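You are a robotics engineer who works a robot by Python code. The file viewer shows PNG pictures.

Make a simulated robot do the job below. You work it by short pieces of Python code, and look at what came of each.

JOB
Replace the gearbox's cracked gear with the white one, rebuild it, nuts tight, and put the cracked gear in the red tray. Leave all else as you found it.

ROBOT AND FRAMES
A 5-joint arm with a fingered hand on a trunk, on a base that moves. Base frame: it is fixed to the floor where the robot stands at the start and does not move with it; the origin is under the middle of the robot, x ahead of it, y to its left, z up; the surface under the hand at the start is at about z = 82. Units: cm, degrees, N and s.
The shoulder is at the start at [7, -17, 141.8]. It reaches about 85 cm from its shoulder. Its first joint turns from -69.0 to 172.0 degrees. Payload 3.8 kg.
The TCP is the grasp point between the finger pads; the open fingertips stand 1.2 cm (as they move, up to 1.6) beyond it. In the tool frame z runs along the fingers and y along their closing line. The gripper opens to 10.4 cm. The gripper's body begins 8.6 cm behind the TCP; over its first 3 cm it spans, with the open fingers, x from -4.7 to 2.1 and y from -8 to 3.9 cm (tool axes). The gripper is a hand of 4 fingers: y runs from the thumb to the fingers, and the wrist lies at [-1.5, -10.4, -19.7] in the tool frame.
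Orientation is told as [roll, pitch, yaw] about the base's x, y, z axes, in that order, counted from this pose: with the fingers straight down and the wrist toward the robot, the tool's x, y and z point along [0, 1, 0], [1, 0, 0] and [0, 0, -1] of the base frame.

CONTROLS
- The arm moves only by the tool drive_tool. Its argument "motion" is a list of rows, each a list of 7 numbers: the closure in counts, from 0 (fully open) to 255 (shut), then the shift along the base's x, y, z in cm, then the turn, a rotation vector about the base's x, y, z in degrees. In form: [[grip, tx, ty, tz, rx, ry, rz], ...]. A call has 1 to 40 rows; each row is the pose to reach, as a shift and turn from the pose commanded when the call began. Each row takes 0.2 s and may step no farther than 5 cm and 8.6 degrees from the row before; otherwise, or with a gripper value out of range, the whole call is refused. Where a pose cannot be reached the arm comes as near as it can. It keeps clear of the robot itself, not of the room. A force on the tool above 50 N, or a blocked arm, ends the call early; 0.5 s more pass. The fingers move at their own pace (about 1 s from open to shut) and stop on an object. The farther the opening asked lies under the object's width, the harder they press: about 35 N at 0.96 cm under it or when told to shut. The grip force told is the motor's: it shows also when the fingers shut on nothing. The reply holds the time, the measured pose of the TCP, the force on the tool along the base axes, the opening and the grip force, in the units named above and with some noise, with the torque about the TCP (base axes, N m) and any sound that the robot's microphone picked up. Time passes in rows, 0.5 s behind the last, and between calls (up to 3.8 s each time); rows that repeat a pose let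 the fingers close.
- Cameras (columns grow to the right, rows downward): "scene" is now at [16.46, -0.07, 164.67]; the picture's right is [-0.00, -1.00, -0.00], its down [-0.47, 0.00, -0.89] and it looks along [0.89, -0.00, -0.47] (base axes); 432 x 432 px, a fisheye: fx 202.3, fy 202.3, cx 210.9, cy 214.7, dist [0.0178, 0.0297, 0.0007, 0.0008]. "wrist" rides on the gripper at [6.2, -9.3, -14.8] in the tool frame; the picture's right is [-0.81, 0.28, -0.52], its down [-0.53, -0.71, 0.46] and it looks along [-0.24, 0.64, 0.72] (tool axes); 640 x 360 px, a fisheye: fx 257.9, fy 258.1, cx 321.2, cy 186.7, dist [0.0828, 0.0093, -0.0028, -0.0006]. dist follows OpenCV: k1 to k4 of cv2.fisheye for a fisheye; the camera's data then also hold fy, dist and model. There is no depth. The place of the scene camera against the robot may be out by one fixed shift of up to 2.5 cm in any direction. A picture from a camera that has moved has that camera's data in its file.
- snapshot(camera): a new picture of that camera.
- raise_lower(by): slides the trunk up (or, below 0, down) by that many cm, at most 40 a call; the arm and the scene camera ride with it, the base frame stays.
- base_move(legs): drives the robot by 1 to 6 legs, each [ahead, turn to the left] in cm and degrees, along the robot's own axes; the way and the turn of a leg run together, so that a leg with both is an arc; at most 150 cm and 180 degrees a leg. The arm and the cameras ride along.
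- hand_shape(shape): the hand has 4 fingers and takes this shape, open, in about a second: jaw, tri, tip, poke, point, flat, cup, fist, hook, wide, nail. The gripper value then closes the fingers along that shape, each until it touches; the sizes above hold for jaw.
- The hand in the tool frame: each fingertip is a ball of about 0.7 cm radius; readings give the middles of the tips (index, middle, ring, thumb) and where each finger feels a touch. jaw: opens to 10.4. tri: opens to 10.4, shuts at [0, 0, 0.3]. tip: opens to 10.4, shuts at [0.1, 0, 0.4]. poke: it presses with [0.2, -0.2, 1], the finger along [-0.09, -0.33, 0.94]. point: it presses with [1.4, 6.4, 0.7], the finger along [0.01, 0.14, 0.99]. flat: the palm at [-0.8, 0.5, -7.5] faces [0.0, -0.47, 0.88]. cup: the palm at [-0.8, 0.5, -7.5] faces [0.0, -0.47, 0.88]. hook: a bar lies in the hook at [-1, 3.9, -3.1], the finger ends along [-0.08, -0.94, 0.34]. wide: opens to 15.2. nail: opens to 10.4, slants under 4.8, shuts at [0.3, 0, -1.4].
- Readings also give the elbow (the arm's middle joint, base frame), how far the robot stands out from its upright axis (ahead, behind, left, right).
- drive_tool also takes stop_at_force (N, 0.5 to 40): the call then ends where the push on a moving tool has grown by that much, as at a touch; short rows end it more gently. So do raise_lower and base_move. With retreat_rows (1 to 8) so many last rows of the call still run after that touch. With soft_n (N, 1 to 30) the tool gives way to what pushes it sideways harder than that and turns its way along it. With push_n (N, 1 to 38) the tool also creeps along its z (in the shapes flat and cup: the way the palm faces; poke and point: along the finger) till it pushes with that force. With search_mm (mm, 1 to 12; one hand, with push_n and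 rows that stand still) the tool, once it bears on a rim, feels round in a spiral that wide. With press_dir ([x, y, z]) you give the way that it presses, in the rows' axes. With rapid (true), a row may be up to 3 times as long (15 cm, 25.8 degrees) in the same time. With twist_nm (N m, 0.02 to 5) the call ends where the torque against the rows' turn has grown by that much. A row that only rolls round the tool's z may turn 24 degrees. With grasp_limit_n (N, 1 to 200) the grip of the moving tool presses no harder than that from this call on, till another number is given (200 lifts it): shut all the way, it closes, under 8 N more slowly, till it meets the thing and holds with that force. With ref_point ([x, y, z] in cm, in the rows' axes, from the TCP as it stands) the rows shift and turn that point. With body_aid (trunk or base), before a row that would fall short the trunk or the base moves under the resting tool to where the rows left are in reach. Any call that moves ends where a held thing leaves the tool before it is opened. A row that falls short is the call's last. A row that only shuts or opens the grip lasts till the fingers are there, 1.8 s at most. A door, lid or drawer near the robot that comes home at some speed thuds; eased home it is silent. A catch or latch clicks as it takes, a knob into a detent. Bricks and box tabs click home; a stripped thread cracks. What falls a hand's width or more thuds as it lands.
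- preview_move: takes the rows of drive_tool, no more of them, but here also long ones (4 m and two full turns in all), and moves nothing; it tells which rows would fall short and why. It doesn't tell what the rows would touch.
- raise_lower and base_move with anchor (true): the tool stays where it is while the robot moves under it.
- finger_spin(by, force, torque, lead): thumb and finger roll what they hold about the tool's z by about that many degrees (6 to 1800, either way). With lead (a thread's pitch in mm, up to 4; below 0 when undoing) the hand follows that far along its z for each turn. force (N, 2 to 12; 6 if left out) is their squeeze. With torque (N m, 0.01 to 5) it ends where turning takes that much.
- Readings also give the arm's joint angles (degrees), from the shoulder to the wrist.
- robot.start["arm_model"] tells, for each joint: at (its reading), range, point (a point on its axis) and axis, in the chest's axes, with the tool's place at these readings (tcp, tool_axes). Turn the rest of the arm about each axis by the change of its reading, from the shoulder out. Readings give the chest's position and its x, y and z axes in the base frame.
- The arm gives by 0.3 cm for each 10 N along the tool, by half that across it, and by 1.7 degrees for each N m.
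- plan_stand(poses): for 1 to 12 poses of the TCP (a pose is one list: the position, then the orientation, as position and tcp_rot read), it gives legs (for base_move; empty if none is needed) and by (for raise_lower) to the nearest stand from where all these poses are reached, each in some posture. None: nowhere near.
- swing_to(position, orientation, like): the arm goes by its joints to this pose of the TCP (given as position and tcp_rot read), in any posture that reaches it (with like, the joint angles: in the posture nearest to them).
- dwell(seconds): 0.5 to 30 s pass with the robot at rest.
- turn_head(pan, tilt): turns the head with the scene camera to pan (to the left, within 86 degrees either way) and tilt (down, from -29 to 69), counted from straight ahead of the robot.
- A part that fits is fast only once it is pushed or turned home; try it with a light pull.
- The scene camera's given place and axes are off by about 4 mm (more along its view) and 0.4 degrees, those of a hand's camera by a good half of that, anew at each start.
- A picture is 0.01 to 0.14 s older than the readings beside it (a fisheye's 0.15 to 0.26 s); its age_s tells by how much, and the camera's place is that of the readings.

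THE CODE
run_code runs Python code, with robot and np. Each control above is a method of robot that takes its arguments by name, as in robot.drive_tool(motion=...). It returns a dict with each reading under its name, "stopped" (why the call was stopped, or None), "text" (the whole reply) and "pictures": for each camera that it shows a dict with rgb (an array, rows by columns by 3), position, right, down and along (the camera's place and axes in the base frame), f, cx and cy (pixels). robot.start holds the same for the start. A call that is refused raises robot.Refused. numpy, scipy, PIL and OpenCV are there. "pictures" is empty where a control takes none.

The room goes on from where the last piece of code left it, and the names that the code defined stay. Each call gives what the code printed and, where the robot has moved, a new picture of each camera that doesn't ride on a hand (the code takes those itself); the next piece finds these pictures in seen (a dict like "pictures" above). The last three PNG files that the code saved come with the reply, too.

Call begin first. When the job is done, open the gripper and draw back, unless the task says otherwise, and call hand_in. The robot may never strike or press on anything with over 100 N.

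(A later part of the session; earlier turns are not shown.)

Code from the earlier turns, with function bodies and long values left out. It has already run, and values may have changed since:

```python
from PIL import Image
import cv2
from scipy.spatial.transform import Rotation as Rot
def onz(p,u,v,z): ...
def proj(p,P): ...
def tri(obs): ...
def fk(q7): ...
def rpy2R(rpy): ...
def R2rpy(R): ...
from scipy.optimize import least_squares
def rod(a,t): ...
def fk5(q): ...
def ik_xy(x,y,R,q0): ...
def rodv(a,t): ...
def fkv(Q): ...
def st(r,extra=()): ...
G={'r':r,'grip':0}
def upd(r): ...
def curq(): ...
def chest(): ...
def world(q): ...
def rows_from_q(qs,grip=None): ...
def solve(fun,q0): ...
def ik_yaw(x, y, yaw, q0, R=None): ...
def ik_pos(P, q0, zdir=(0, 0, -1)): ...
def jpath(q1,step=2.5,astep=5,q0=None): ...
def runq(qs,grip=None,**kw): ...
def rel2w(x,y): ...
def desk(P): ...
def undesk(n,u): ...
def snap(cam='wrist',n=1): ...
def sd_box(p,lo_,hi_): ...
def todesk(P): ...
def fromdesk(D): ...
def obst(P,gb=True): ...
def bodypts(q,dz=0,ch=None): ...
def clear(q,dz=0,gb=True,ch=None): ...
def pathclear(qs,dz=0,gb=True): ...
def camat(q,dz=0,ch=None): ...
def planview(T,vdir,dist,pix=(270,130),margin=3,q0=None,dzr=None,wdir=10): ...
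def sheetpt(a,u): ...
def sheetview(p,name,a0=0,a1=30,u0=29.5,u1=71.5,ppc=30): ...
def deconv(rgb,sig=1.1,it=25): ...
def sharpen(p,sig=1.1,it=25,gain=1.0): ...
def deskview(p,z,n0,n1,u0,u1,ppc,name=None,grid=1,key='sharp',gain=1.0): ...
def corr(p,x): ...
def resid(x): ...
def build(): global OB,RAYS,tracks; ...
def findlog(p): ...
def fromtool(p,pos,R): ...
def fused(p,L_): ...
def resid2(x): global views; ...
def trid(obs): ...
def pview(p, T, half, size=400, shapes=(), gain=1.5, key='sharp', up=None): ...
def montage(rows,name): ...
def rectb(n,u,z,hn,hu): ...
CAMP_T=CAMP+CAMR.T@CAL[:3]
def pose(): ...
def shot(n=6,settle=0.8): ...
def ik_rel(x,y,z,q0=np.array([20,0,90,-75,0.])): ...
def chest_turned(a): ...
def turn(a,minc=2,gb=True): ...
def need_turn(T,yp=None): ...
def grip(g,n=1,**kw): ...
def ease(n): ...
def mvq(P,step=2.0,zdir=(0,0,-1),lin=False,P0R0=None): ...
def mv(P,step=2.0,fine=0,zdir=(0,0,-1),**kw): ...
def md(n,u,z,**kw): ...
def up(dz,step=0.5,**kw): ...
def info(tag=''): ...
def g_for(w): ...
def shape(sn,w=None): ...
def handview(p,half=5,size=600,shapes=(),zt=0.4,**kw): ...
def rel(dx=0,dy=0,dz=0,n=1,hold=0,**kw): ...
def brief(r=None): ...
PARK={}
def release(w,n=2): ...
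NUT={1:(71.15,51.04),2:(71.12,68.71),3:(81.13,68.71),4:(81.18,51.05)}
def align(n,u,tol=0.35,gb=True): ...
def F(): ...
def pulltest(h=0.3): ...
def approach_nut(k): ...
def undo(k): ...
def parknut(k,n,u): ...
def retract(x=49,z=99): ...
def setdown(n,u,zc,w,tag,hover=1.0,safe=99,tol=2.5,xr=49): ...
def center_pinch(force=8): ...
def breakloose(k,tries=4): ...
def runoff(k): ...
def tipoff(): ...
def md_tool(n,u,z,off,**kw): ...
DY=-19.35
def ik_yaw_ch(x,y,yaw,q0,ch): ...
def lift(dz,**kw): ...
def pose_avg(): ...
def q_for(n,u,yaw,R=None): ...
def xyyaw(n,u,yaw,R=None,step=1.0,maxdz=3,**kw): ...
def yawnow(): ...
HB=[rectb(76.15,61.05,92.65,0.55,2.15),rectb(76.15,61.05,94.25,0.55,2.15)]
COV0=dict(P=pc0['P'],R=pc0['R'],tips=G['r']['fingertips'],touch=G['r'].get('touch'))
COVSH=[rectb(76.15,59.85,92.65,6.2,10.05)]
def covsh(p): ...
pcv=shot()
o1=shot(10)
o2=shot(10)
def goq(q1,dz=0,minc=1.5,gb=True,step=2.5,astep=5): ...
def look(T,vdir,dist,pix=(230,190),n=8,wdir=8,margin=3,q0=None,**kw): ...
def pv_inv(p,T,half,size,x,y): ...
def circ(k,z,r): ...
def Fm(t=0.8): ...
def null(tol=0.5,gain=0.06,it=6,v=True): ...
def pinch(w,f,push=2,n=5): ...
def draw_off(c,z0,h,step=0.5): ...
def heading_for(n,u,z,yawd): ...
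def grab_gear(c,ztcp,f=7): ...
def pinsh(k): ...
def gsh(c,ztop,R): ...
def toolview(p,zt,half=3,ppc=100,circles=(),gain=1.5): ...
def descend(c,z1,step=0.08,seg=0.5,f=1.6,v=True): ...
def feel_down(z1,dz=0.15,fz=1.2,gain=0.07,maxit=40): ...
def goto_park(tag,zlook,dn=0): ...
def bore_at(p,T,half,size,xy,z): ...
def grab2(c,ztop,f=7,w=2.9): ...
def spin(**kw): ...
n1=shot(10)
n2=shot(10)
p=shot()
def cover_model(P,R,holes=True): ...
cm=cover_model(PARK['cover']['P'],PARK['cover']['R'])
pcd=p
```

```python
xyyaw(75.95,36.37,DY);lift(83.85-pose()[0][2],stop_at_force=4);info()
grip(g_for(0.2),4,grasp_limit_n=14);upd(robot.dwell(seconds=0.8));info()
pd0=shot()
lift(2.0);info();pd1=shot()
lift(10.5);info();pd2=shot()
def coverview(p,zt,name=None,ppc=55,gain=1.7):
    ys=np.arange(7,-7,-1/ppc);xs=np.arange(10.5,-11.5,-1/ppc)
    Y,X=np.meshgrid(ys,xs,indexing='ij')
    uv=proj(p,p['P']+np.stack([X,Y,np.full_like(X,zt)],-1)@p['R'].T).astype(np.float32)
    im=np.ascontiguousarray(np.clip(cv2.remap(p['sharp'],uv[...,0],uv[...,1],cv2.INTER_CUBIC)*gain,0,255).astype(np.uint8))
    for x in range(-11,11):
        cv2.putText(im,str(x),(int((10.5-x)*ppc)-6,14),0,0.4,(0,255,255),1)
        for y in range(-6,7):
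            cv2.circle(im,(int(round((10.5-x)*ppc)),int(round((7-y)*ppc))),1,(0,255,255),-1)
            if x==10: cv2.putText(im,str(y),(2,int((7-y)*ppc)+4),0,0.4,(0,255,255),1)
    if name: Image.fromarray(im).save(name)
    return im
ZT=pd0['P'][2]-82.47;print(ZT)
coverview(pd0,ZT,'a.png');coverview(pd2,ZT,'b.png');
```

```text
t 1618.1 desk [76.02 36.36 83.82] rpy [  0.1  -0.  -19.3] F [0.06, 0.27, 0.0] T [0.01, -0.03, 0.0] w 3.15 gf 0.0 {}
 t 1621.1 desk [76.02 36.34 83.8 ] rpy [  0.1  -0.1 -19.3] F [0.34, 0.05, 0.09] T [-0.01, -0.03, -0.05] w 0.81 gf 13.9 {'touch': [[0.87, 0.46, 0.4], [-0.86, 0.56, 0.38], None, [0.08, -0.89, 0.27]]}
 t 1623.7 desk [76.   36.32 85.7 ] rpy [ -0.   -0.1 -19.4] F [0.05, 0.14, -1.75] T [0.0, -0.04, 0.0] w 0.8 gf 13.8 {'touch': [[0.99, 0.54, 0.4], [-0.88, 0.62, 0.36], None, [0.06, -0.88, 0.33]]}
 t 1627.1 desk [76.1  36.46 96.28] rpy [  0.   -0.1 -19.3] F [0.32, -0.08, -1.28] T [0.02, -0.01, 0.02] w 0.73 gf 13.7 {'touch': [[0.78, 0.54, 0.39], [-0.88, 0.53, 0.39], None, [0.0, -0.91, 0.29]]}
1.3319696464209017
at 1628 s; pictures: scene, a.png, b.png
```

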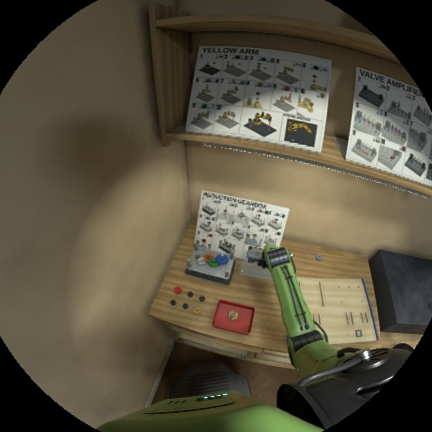

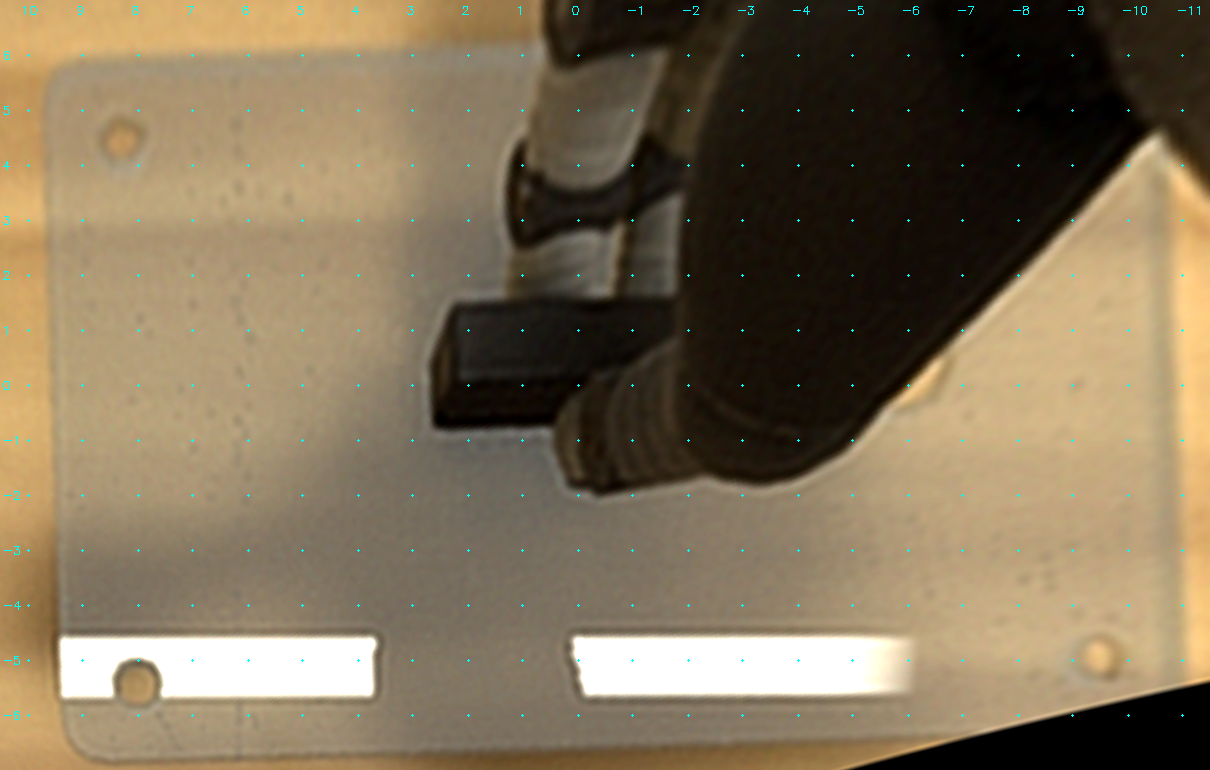

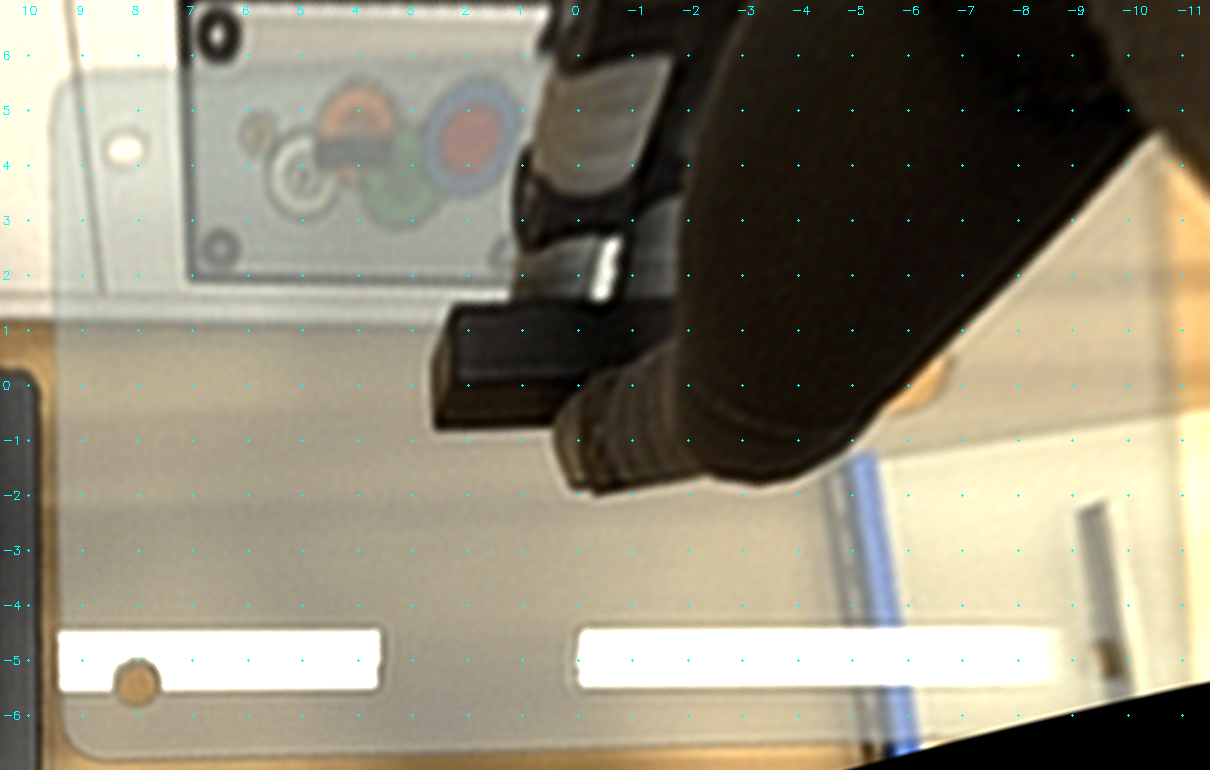

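```python
lift(G['r']['trunk travel left (down, up)'][1]-0.3);info()
h0=G['r']['robot x, y, heading'][2]
x,y,_=fromdesk([76.43,60.44,0]);qc,e,z=ik_yaw_ch(x,y,DY-1.6,np.array([6,33,90,-78,62.]),chest_turned(42-h0));print(qc,e,z)
qs=jpath(qc,1.5,3);print([(todesk(world(q)[0]).round(1).tolist(),R2rpy(world(q)[1]).round(0).tolist()) for q in qs[::4]+[qs[-1]]])
r=runq(qs);info()
assert pose()[0][2]>98.5
r=turn(42-G['r']['robot x, y, heading'][2]);info()
xyyaw(76.43,60.44,DY-1.6,maxdz=2);info()
lift(97.3-pose()[0][2]);xyyaw(76.43,60.44,DY-1.6,maxdz=0.8);info()
pd3=shot();coverview(pd3,ZT,'a.png')
deskview(pd3,93.78,69,83,49,71,55,'b.png',gain=1.6);
```

```text
t 1629.5 desk [75.92 36.45 96.74] rpy [  0.   -0.  -19.3] F [-0.12, 0.15, -1.72] T [0.02, 0.02, 0.04] w 0.73 gf 13.9 {'touch': [[0.78, 0.49, 0.34], [-0.9, 0.48, 0.36], None, [-0.05, -0.94, 0.23]]}
[  5.75126449  33.09753723  88.54170541 -77.42412798  64.52220456] 5.0193852638221673e-14 -47.93596348886702
[([76.0, 35.2, 96.8], [0.0, 0.0, -22.0]), ([76.1, 30.2, 97.5], [-0.0, 2.0, -33.0]), ([76.1, 25.3, 98.7], [-0.0, 2.0, -45.0]), ([76.2, 20.6, 100.5], [0.0, -0.0, -56.0]), ([76.2, 20.6, 100.5], [0.0, -0.0, -56.0])]
 t 1632.6 desk [ 76.24  20.42 100.48] rpy [ -0.1  -0.1 -55.8] F [-0.1, -0.9, -1.2] T [-0.01, -0.04, 0.01] w 0.74 gf 13.7 {'touch': [[0.93, 0.4, 0.36], [-0.86, 0.51, 0.33], None, [0.04, -0.91, 0.31]], "joints allow a turn about the tool's z of": [0.0, 0.0]}
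 t 1635.6 desk [ 76.53  60.32 100.44] rpy [ -0.1   0.  -20.7] F [0.36, 0.17, -1.52] T [-0.02, -0.01, -0.02] w 0.75 gf 14.3 {'touch': [[0.93, 0.52, 0.39], [-0.98, 0.59, 0.44], None, [0.11, -0.89, 0.37]]}
 t 1637.0 desk [ 76.53  60.43 100.83] rpy [ -0.1  -0.  -21.1] F [-0.1, 0.1, -1.78] T [0.04, 0.0, 0.01] w 0.75 gf 13.8 {'touch': [[0.94, 0.49, 0.38], [-0.89, 0.54, 0.39], None, [0.15, -0.97, 0.27]]}
 t 1639.9 desk [76.36 60.41 97.41] rpy [ -0.1   0.1 -21.1] F [-0.17, 0.12, -1.61] T [-0.02, -0.01, -0.02] w 0.7 gf 14.3 {'touch': [[0.87, 0.45, 0.37], [-0.85, 0.56, 0.37], None, [0.15, -0.92, 0.26]]}
at 1641 s; pictures: scene, a.png, b.png
```

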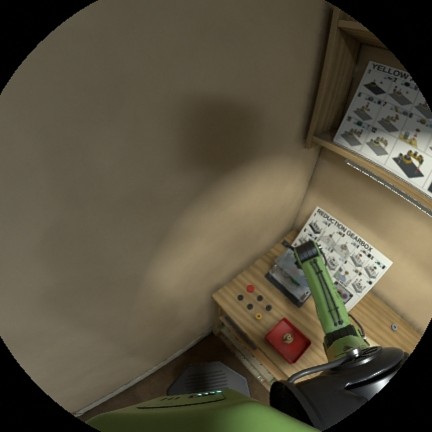

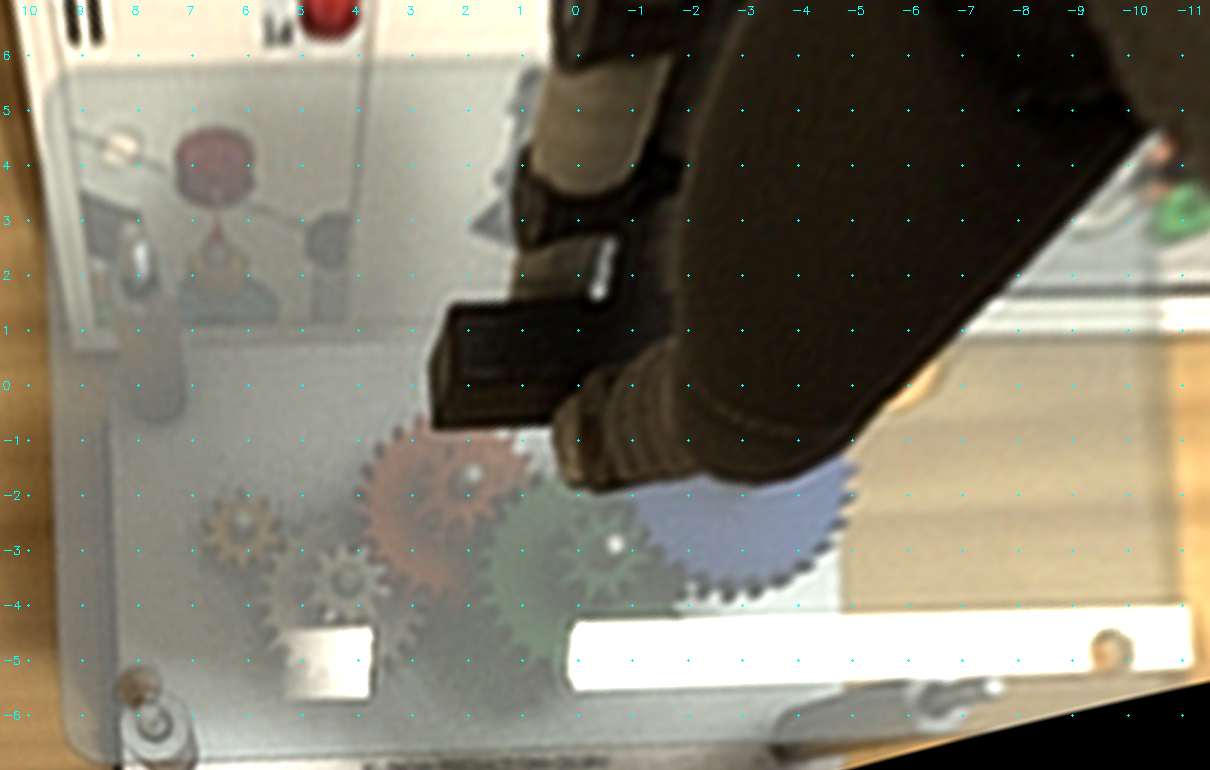

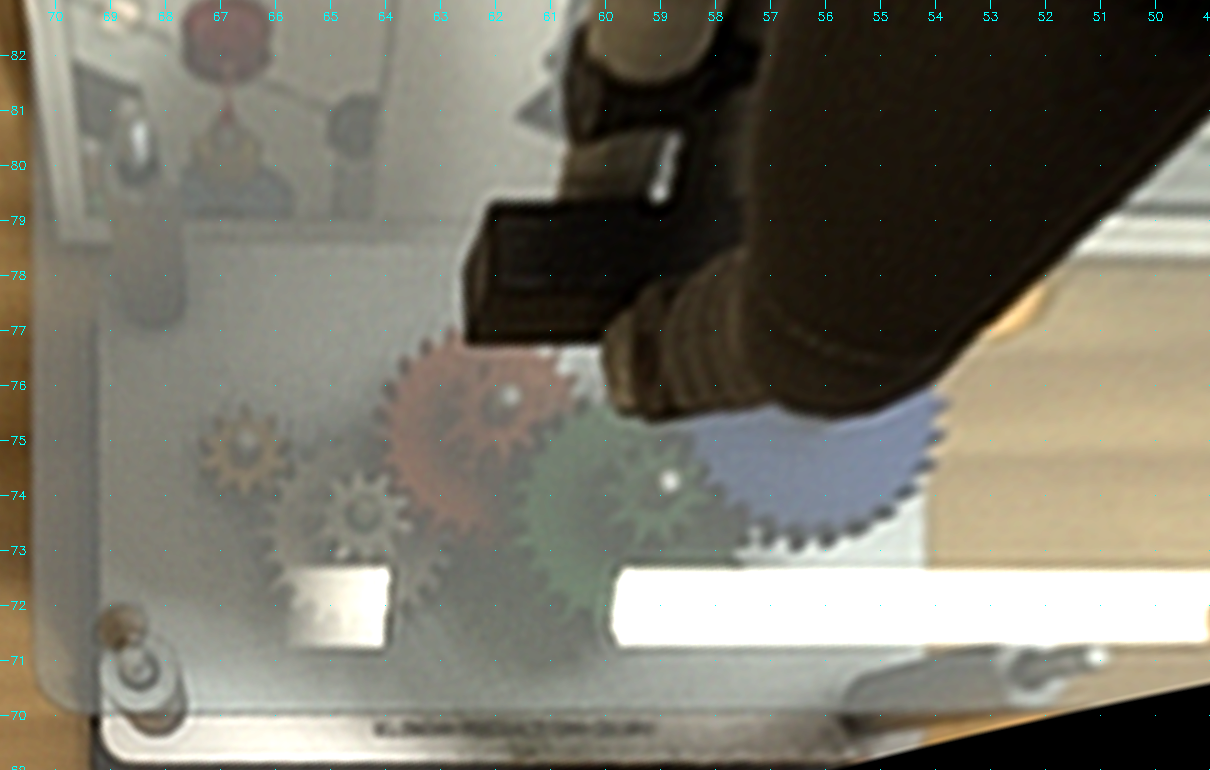

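```python
lift(95.95-pose()[0][2],stop_at_force=2.5);info()
pd4=shot(8)
def holecrops(p,zh):
    rows=[]
    for z,rr_ in ((zh,0.4),(93.78,0.2)):
        row=[]
        for k in (3,2,1):
            n,u=NUT[k];im=deskview(p,z,n-1.6,n+1.6,u-1.6,u+1.6,120,gain=1.4 if k!=1 else 1.0,grid=0.5)[:384,:384].copy()
            cv2.circle(im,(192,192),int(rr_*120),(255,0,255),1);row.append(im)
        rows.append(row)
    return rows
print(NUT);montage(holecrops(pd4,pd4['P'][2]-ZT),'a.png')
```

```text
t 1643.2 desk [76.38 60.47 95.92] rpy [ -0.   -0.  -20.6] F [-0.32, 0.27, -1.46] T [0.02, -0.01, -0.01] w 0.7 gf 14.3 {'touch': [[0.83, 0.53, 0.42], [-0.79, 0.63, 0.43], None, [0.13, -0.92, 0.25]]}
{1: (71.15, 51.04), 2: (71.2, 68.63), 3: (81.17, 68.65), 4: (81.18, 51.05)}
at 1644 s; pictures: scene, a.png
```

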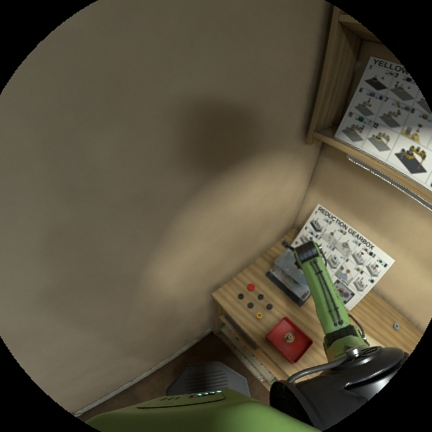

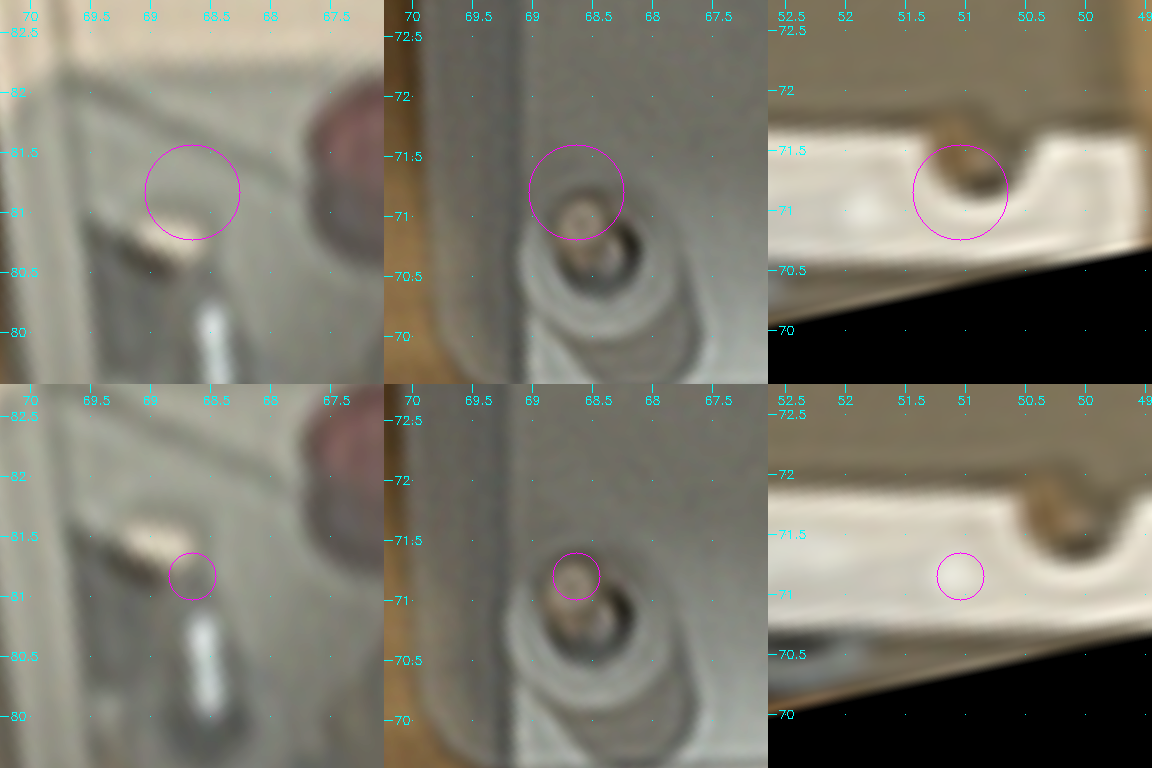

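```python
print(R2rpy(pd3['R']),R2rpy(pd4['R']),pd4['r'],todesk(pd4['P']))
coverview(pd4,ZT,'a.png');
```

```text
[ -0.07210795   0.09186981 -21.11227906] [ -0.0482535   -0.03498387 -20.60324694] {'position': [92.11, 31.73, 95.97], 'tcp_rot': [-0.1, 0.0, -20.6], 'joint angles': [5.9, 33.1, 0.0, 89.3, 0.0, -78.1, 64.2]} [76.38559043 60.46677717 95.91724796]
at 1644 s; pictures: a.png
```

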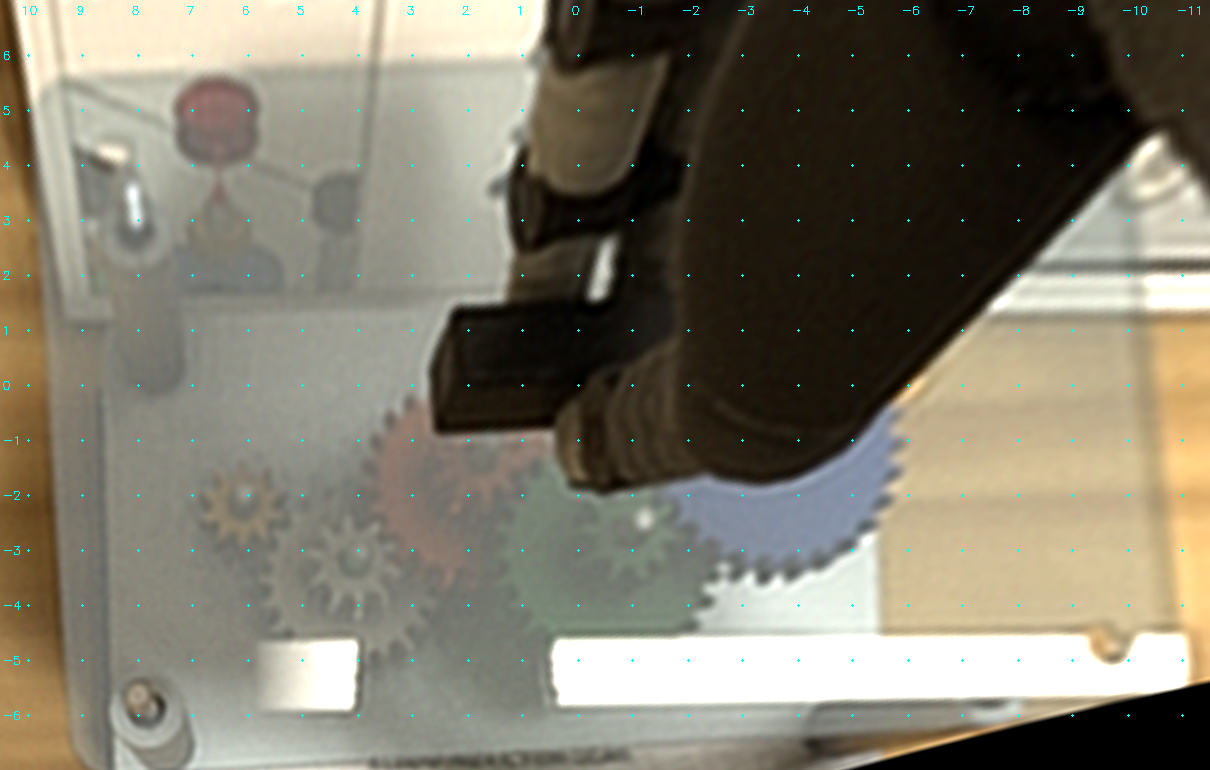

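```python
lift(1.0)
YC=-22.4
xyyaw(76.44,60.38,YC,maxdz=2.5);info()
lift(96.3-pose()[0][2],stop_at_force=2.5);xyyaw(76.44,60.38,YC,maxdz=0.5);info()
lift(95.85-pose()[0][2],stop_at_force=2.5);info()
pd5=shot(8);montage(holecrops(pd5,pd5['P'][2]-ZT),'a.png');coverview(pd5,ZT,'b.png');
```

```text
t 1647.1 desk [76.52 60.29 97.49] rpy [ -0.1   0.  -22.5] F [-0.44, -0.12, -2.01] T [0.05, -0.03, 0.01] w 0.69 gf 13.7 {'touch': [[0.8, 0.43, 0.39], [-0.82, 0.51, 0.36], None, [0.11, -0.94, 0.34]]}
 t 1650.6 desk [76.46 60.4  96.3 ] rpy [ -0.    0.1 -22.4] F [0.21, 0.1, -1.17] T [0.0, -0.03, -0.02] w 0.64 gf 14.0 {'touch': [[0.78, 0.46, 0.43], [-0.81, 0.46, 0.34], None, [0.06, -0.93, 0.38]]}
 t 1652.3 desk [76.4  60.33 95.86] rpy [  0.    0.1 -22.4] F [0.12, 0.18, -1.6] T [0.01, -0.02, 0.0] w 0.64 gf 14.4 {'touch': [[0.79, 0.52, 0.32], [-0.79, 0.49, 0.45], None, [0.15, -0.84, 0.32]]}
at 1653 s; pictures: scene, a.png, b.png
```

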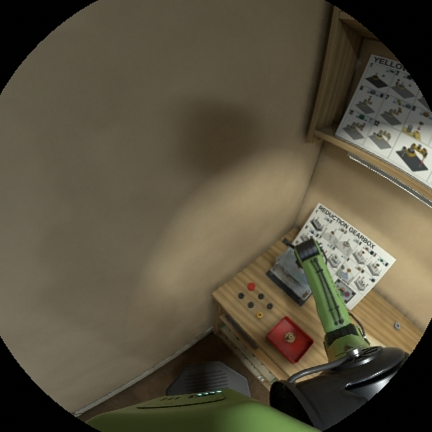

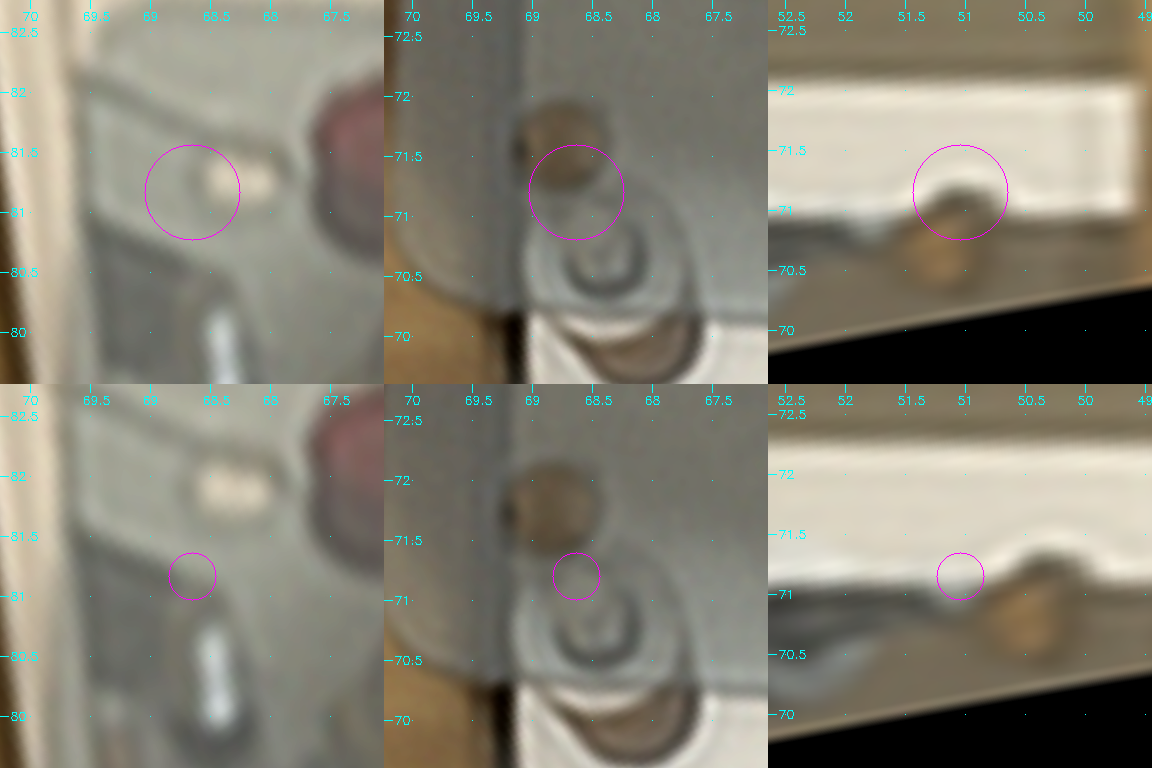

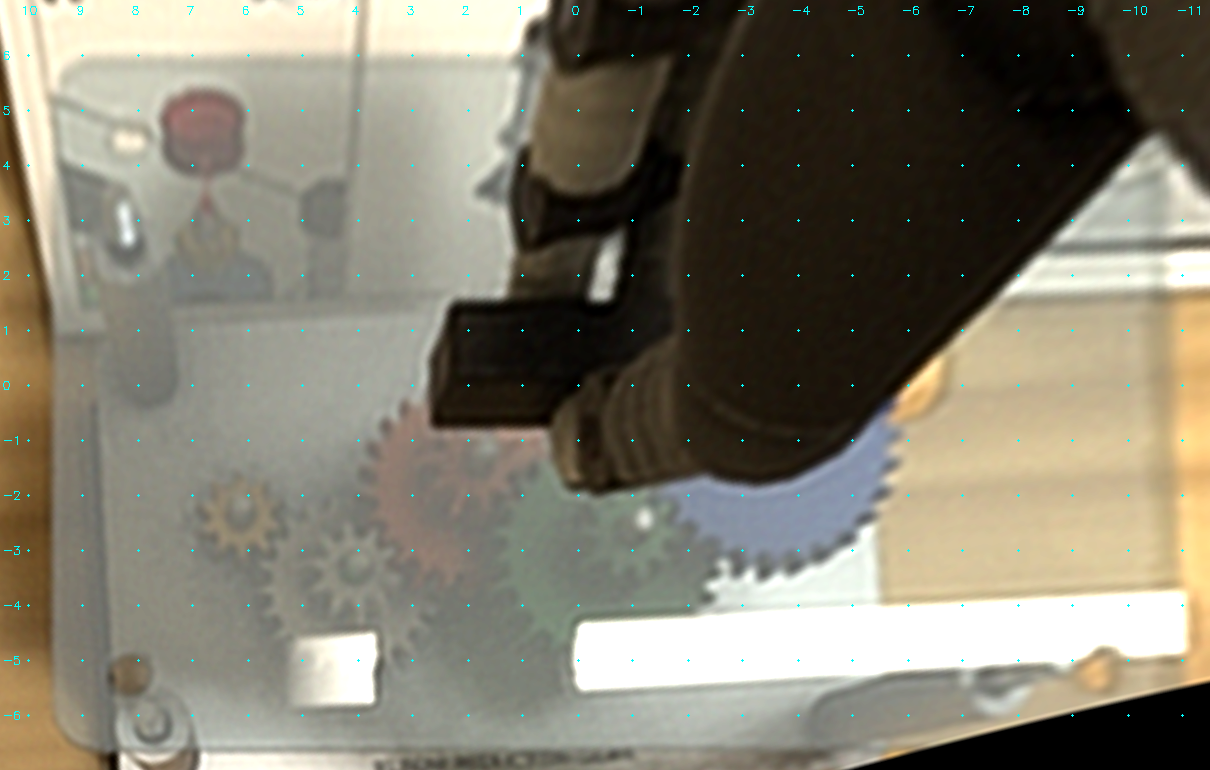

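```python
def strip(p):
    im=coverview(p,ZT,gain=1.5)
    return np.hstack([im[620:770,40:230],im[620:770,1020:1210]])
tiles=[]
for lim,w in ((14,0.2),(25,0.0),(200,0.45)):
    col=[]
    for i in range(4):
        r=grip(g_for(w),2,grasp_limit_n=lim);p=shot(3);r=G['r']
        print(lim,w,r['grip_width'],r['gripper_force'],[r['fingertips'][j] for j in (0,1,3)]);col.append(strip(p))
    tiles.append(np.vstack(col))
montage([tiles],'a.png')
```

```text
14 0.2 0.69 14.4 [[0.94, 0.91, 0.41], [-0.88, 0.99, 0.41], [0.13, -1.4, 0.29]]
14 0.2 0.69 14.5 [[0.94, 0.91, 0.41], [-0.88, 0.99, 0.41], [0.01, -1.31, 0.26]]
14 0.2 0.69 13.2 [[0.94, 0.91, 0.41], [-0.88, 0.99, 0.41], [0.01, -1.31, 0.26]]
14 0.2 0.74 14.3 [[0.7, 0.93, 0.45], [-0.88, 0.99, 0.41], [-0.09, -1.44, 0.29]]
25 0.0 0.52 25.1 [[0.49, 1.06, 0.44], [-0.88, 0.93, 0.36], [-0.03, -1.29, 0.3]]
25 0.0 0.51 25.3 [[0.49, 1.06, 0.44], [-0.88, 0.93, 0.36], [-0.03, -1.29, 0.3]]
25 0.0 0.41 25.0 [[1.15, 0.8, 0.52], [-0.67, 1.06, 0.42], [-0.18, -1.29, 0.25]]
25 0.0 0.51 24.8 [[1.09, 0.93, 0.43], [-1.36, 0.69, 0.36], [0.36, -1.46, 0.32]]
200 0.45 0.66 11.7 [[0.86, 0.89, 0.41], [-0.9, 0.93, 0.39], [0.13, -1.47, 0.31]]
200 0.45 0.64 4.9 [[1.0, 1.05, 0.48], [-0.96, 0.89, 0.41], [0.36, -1.49, 0.4]]
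200 0.45 0.61 6.6 [[1.0, 1.05, 0.48], [-0.76, 0.9, 0.42], [0.48, -1.52, 0.33]]
200 0.45 0.66 7.7 [[1.0, 1.05, 0.48], [-0.97, 0.9, 0.32], [0.31, -1.48, 0.44]]
at 1672 s; pictures: scene, a.png
```

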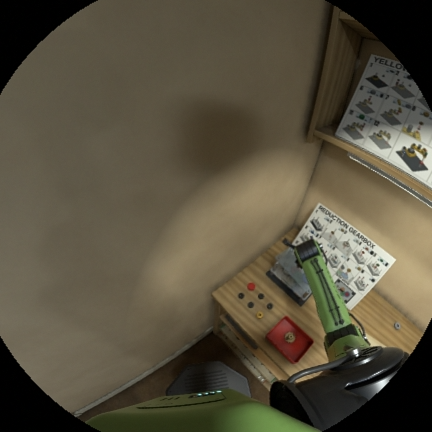

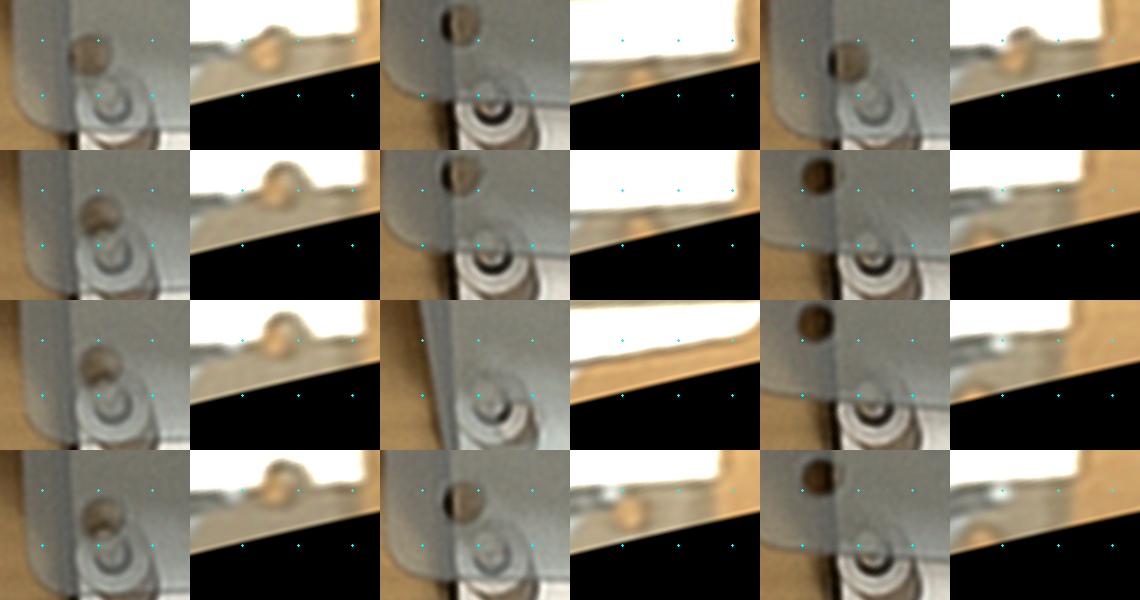

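```python
r=grip(g_for(0.2),2,grasp_limit_n=9);upd(robot.dwell(seconds=0.8));info()
lift(1.5);info()
col=[]
for i in range(4):
    r=grip(G['grip'],2);p=shot(3);r=G['r']
    print(r['grip_width'],r['gripper_force'],[r['fingertips'][j] for j in (0,1,3)]);col.append(strip(p))
montage([[np.vstack(col[:2]),np.vstack(col[2:])]],'a.png');pd6=p;coverview(p,ZT,'b.png');
```

```text
t 1672.9 desk [76.42 60.39 95.86] rpy [  0.4  -0.1 -22.4] F [-0.02, 0.23, 0.17] T [-0.03, -0.02, -0.01] w 0.63 gf 8.9 {'touch': [[0.99, 0.48, 0.48], [-0.81, 0.37, 0.26], None, [0.26, -0.95, 0.43]]}
 t 1674.5 desk [76.52 60.38 97.36] rpy [  0.3  -0.2 -22.5] F [0.21, 0.25, -1.68] T [0.0, 0.01, -0.01] w 0.63 gf 8.7 {'touch': [[0.95, 0.43, 0.45], [-0.75, 0.27, 0.29], None, [0.28, -0.95, 0.47]]}
0.63 9.0 [[0.93, 0.95, 0.61], [-0.8, 0.9, 0.3], [0.44, -1.51, 0.39]]
0.63 9.0 [[0.93, 0.95, 0.61], [-0.8, 0.9, 0.3], [0.44, -1.51, 0.39]]
0.63 8.5 [[0.93, 0.95, 0.61], [-0.8, 0.9, 0.3], [0.44, -1.51, 0.39]]
0.63 8.9 [[0.93, 0.95, 0.61], [-0.8, 0.9, 0.3], [0.44, -1.51, 0.39]]
at 1680 s; pictures: scene, a.png, b.png
```

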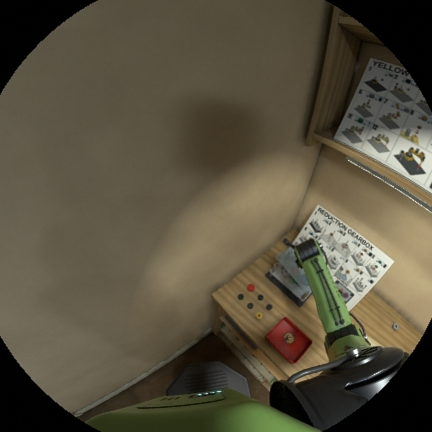

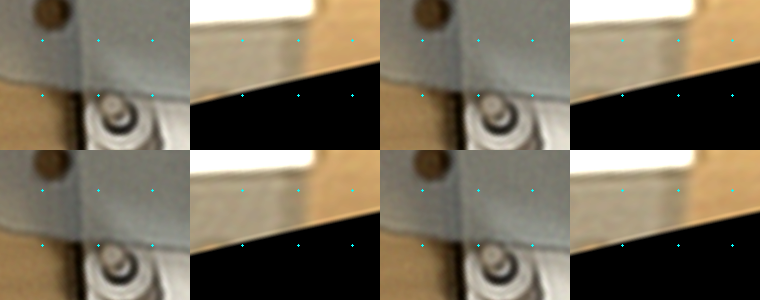

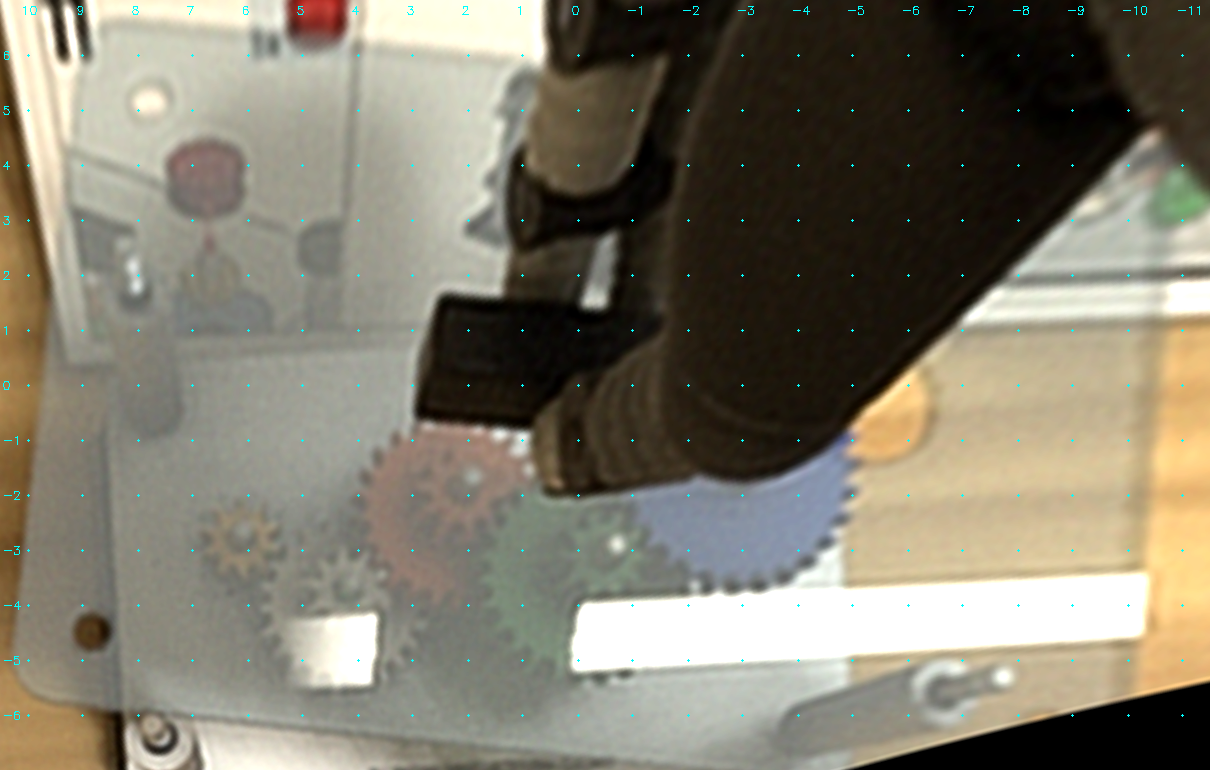

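```python
# cover frame: a along +u (tool x), b along +n (tool y); origin at the middle of the four holes, top face
HA,HBb,EA,EB=8.775,4.96,10.19,6.38
def fit_cover(holes,edges,x0=None):
    o=CAMP_T
    def hit(x,pt):
        Rc=Rot.from_rotvec(np.radians(x[3:])).as_matrix();t=x[:3]
        d=Rc.T@(np.array([pt[0],pt[1],ZT])-o);oo=Rc.T@(o-t);return (oo-d*oo[2]/d[2])[:2]
    HP_={1:(-HA,-HBb),2:(HA,-HBb),3:(HA,HBb),4:(-HA,HBb)}
    def f(x):
        e=[]
        for k,pt in holes.items(): e+=list((hit(x,pt)-HP_[k])*2)
        for k,pt in edges:
            h=hit(x,pt);e.append({'L':h[0]-EA,'R':h[0]+EA,'B':h[1]-EB,'F':h[1]+EB}[k])
        return np.r_[e,(x[2]-ZT)*0.5,x[3:5]*0.01]
    r=least_squares(f,np.array([-0.6,-0.2,ZT,0,0,0.]));print('fit',r.x.round(2),'res',r.fun.round(2))
    Rc=Rot.from_rotvec(np.radians(r.x[3:])).as_matrix()
    return r.x,{k:r.x[:3]+Rc@np.array([*v,0]) for k,v in HP_.items()}
x0_,H0=fit_cover({2:(8.02,-5.42),3:(8.3,4.45),1:(-9.47,-4.93)},[('L',(9.42,-5)),('L',(9.65,4)),('B',(8,5.92)),('B',(1,6.15)),('F',(8,-6.82)),('F',(-4,-6.5)),('R',(-10.95,-4)),('R',(-10.78,3))])
x6_,H6=fit_cover({2:(8.85,-4.52),3:(7.78,5.15)},[('L',(10.15,-4)),('L',(9.55,1.5)),('B',(8,6.6)),('B',(1,5.9)),('F',(9,-5.85)),('F',(0,-6.85)),('R',(-10.6,2.5)),('R',(-10.1,-5.5))])
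print({k:v.round(2) for k,v in H6.items()})
im=coverview(pd6,ZT,ppc=110,gain=1.6)
Image.fromarray(im[:, :1000]).resize((800,1232)).save('a.png');Image.fromarray(im[300:, 1500:]).save('b.png')
```

```text
fit [-0.6  -0.19  1.39 -0.65 -0.63 -1.48] res [-0.01  0.    0.02 -0.02  0.02 -0.   -0.01 -0.03  0.02  0.    0.01 -0.
 -0.05  0.02  0.03 -0.01 -0.01]
fit [-0.42 -0.47  1.45  1.6   0.5   5.74] res [ 0.06 -0.04 -0.03 -0.04 -0.05 -0.05  0.03  0.09  0.06 -0.02  0.06 -0.02
  0.06  0.02  0.  ]
{1: array([-8.66, -6.28,  1.37]), 2: array([ 8.8 , -4.53,  1.25]), 3: array([7.81, 5.34, 1.53]), 4: array([-9.65,  3.58,  1.66])}
at 1680 s; pictures: a.png, b.png
```

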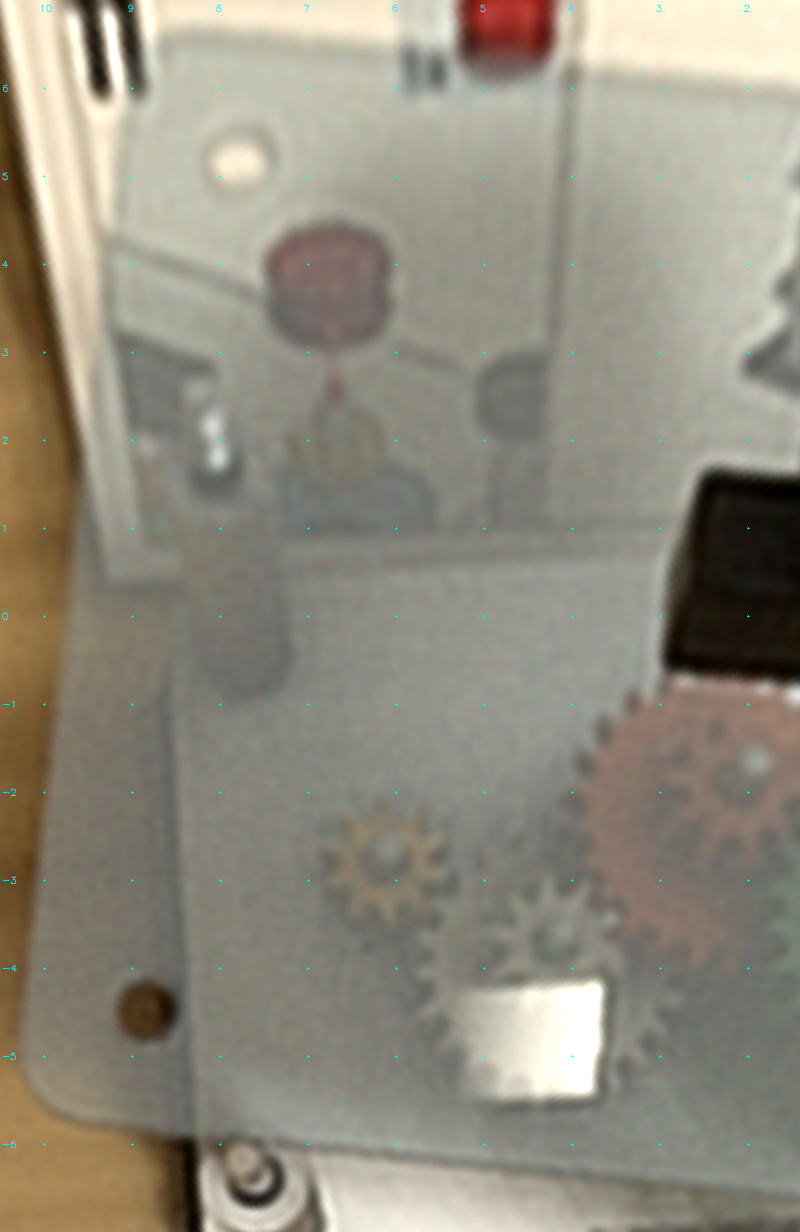

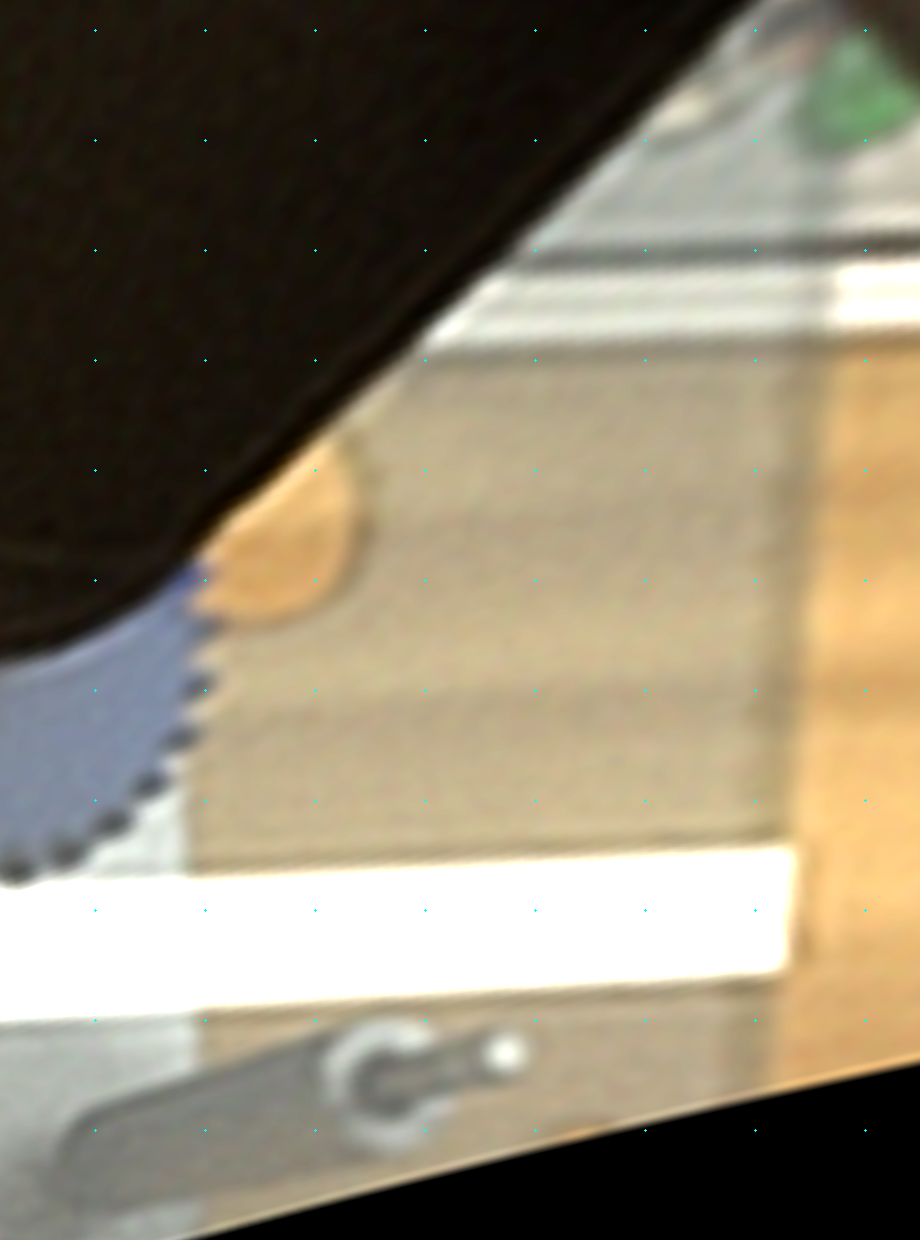

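```python
def cover_target(x,C=(76.13,59.83),bias=(-0.65,-0.63)):
    Rin=Rot.from_rotvec(np.radians([x[3]-bias[0],x[4]-bias[1],x[5]])).as_matrix()
    Rh=rpy2R([0,0,DY])@Rin.T
    T=todesk(fromdesk([*C,0])-Rh@np.array([x[0],x[1],1.39]));return T[0],T[1],Rh
n_,u_,Rh=cover_target(x6_);print(n_,u_,R2rpy(Rh))
lift(1.2)
q1,z=q_for(n_,u_,None,Rh);print('z would be',z,G['r']['trunk travel left (down, up)'])
for a in (-2,-3,-4,-5):
    c_,A_c=chest_turned(a)
    def f(q):
        p_,Rq,_=fk5(q);p_=c_+A_c@p_;T=fromdesk([n_,u_,0])
        return np.r_[p_[0]-T[0],p_[1]-T[1],30*Rot.from_matrix(A_c@Rq@Rh.T).as_rotvec()]
    q,e=solve(f,curq());print(a,q.round(1),round(e,3),(c_+A_c@fk5(q)[0])[2].round(2))
```

```text
76.49829507014564 60.318528133261054 [ -1.23814334  -2.19192958 -13.58102509]
z would be 97.30050015959321 [-90.7, 3.3]
-2 [  5.9  32.7  93.5 -77.3  56.3] 0.0 99.72
-3 [  7.4  32.1  95.1 -79.6  54.6] 0.0 101.09
-4 [  9.   31.5  96.7 -82.1  52.8] 0.0 102.59
-5 [ 10.8  30.9  98.4 -84.8  51. ] 0.0 104.24
at 1681 s; pictures: scene
```

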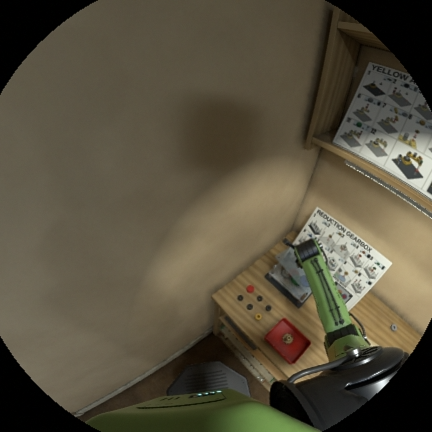

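```python
xyyaw(n_,u_,None,R=Rh,maxdz=2,step=0.5);info()
xyyaw(n_,u_,None,R=Rh,maxdz=0.7);info()
lift(96.0-pose()[0][2],stop_at_force=2.5);info()
pd7=shot(8);print(G['r']['fingertips']);montage(holecrops(pd7,pd7['P'][2]-1.39),'a.png');coverview(pd7,ZT,'b.png');
```

```text
t 1683.5 desk [76.41 60.3  97.29] rpy [ -1.2  -2.1 -13.7] F [0.08, 0.18, -1.58] T [-0.02, -0.04, 0.01] w 0.63 gf 9.0 {'touch': [[0.93, 0.46, 0.43], [-0.83, 0.3, 0.32], None, [0.32, -0.98, 0.36]]}
 t 1684.6 desk [76.5  60.31 97.24] rpy [ -1.2  -2.1 -13.7] F [-0.01, 0.22, -1.73] T [0.02, -0.02, 0.02] w 0.63 gf 9.1 {'touch': [[1.0, 0.48, 0.46], [-0.81, 0.3, 0.31], None, [0.3, -0.91, 0.46]]}
 t 1686.8 desk [76.56 60.3  96.03] rpy [ -1.2  -1.9 -13.6] F [0.17, -0.51, -1.57] T [-0.01, -0.04, -0.02] w 0.63 gf 8.6 {'touch': [[1.01, 0.51, 0.5], [-0.87, 0.3, 0.35], None, [0.29, -0.88, 0.4]]}
[[0.93, 0.95, 0.61], [-0.8, 0.9, 0.3], [-2.5, -0.42, -6.64], [0.44, -1.51, 0.39]]
at 1688 s; pictures: scene, a.png, b.png
```

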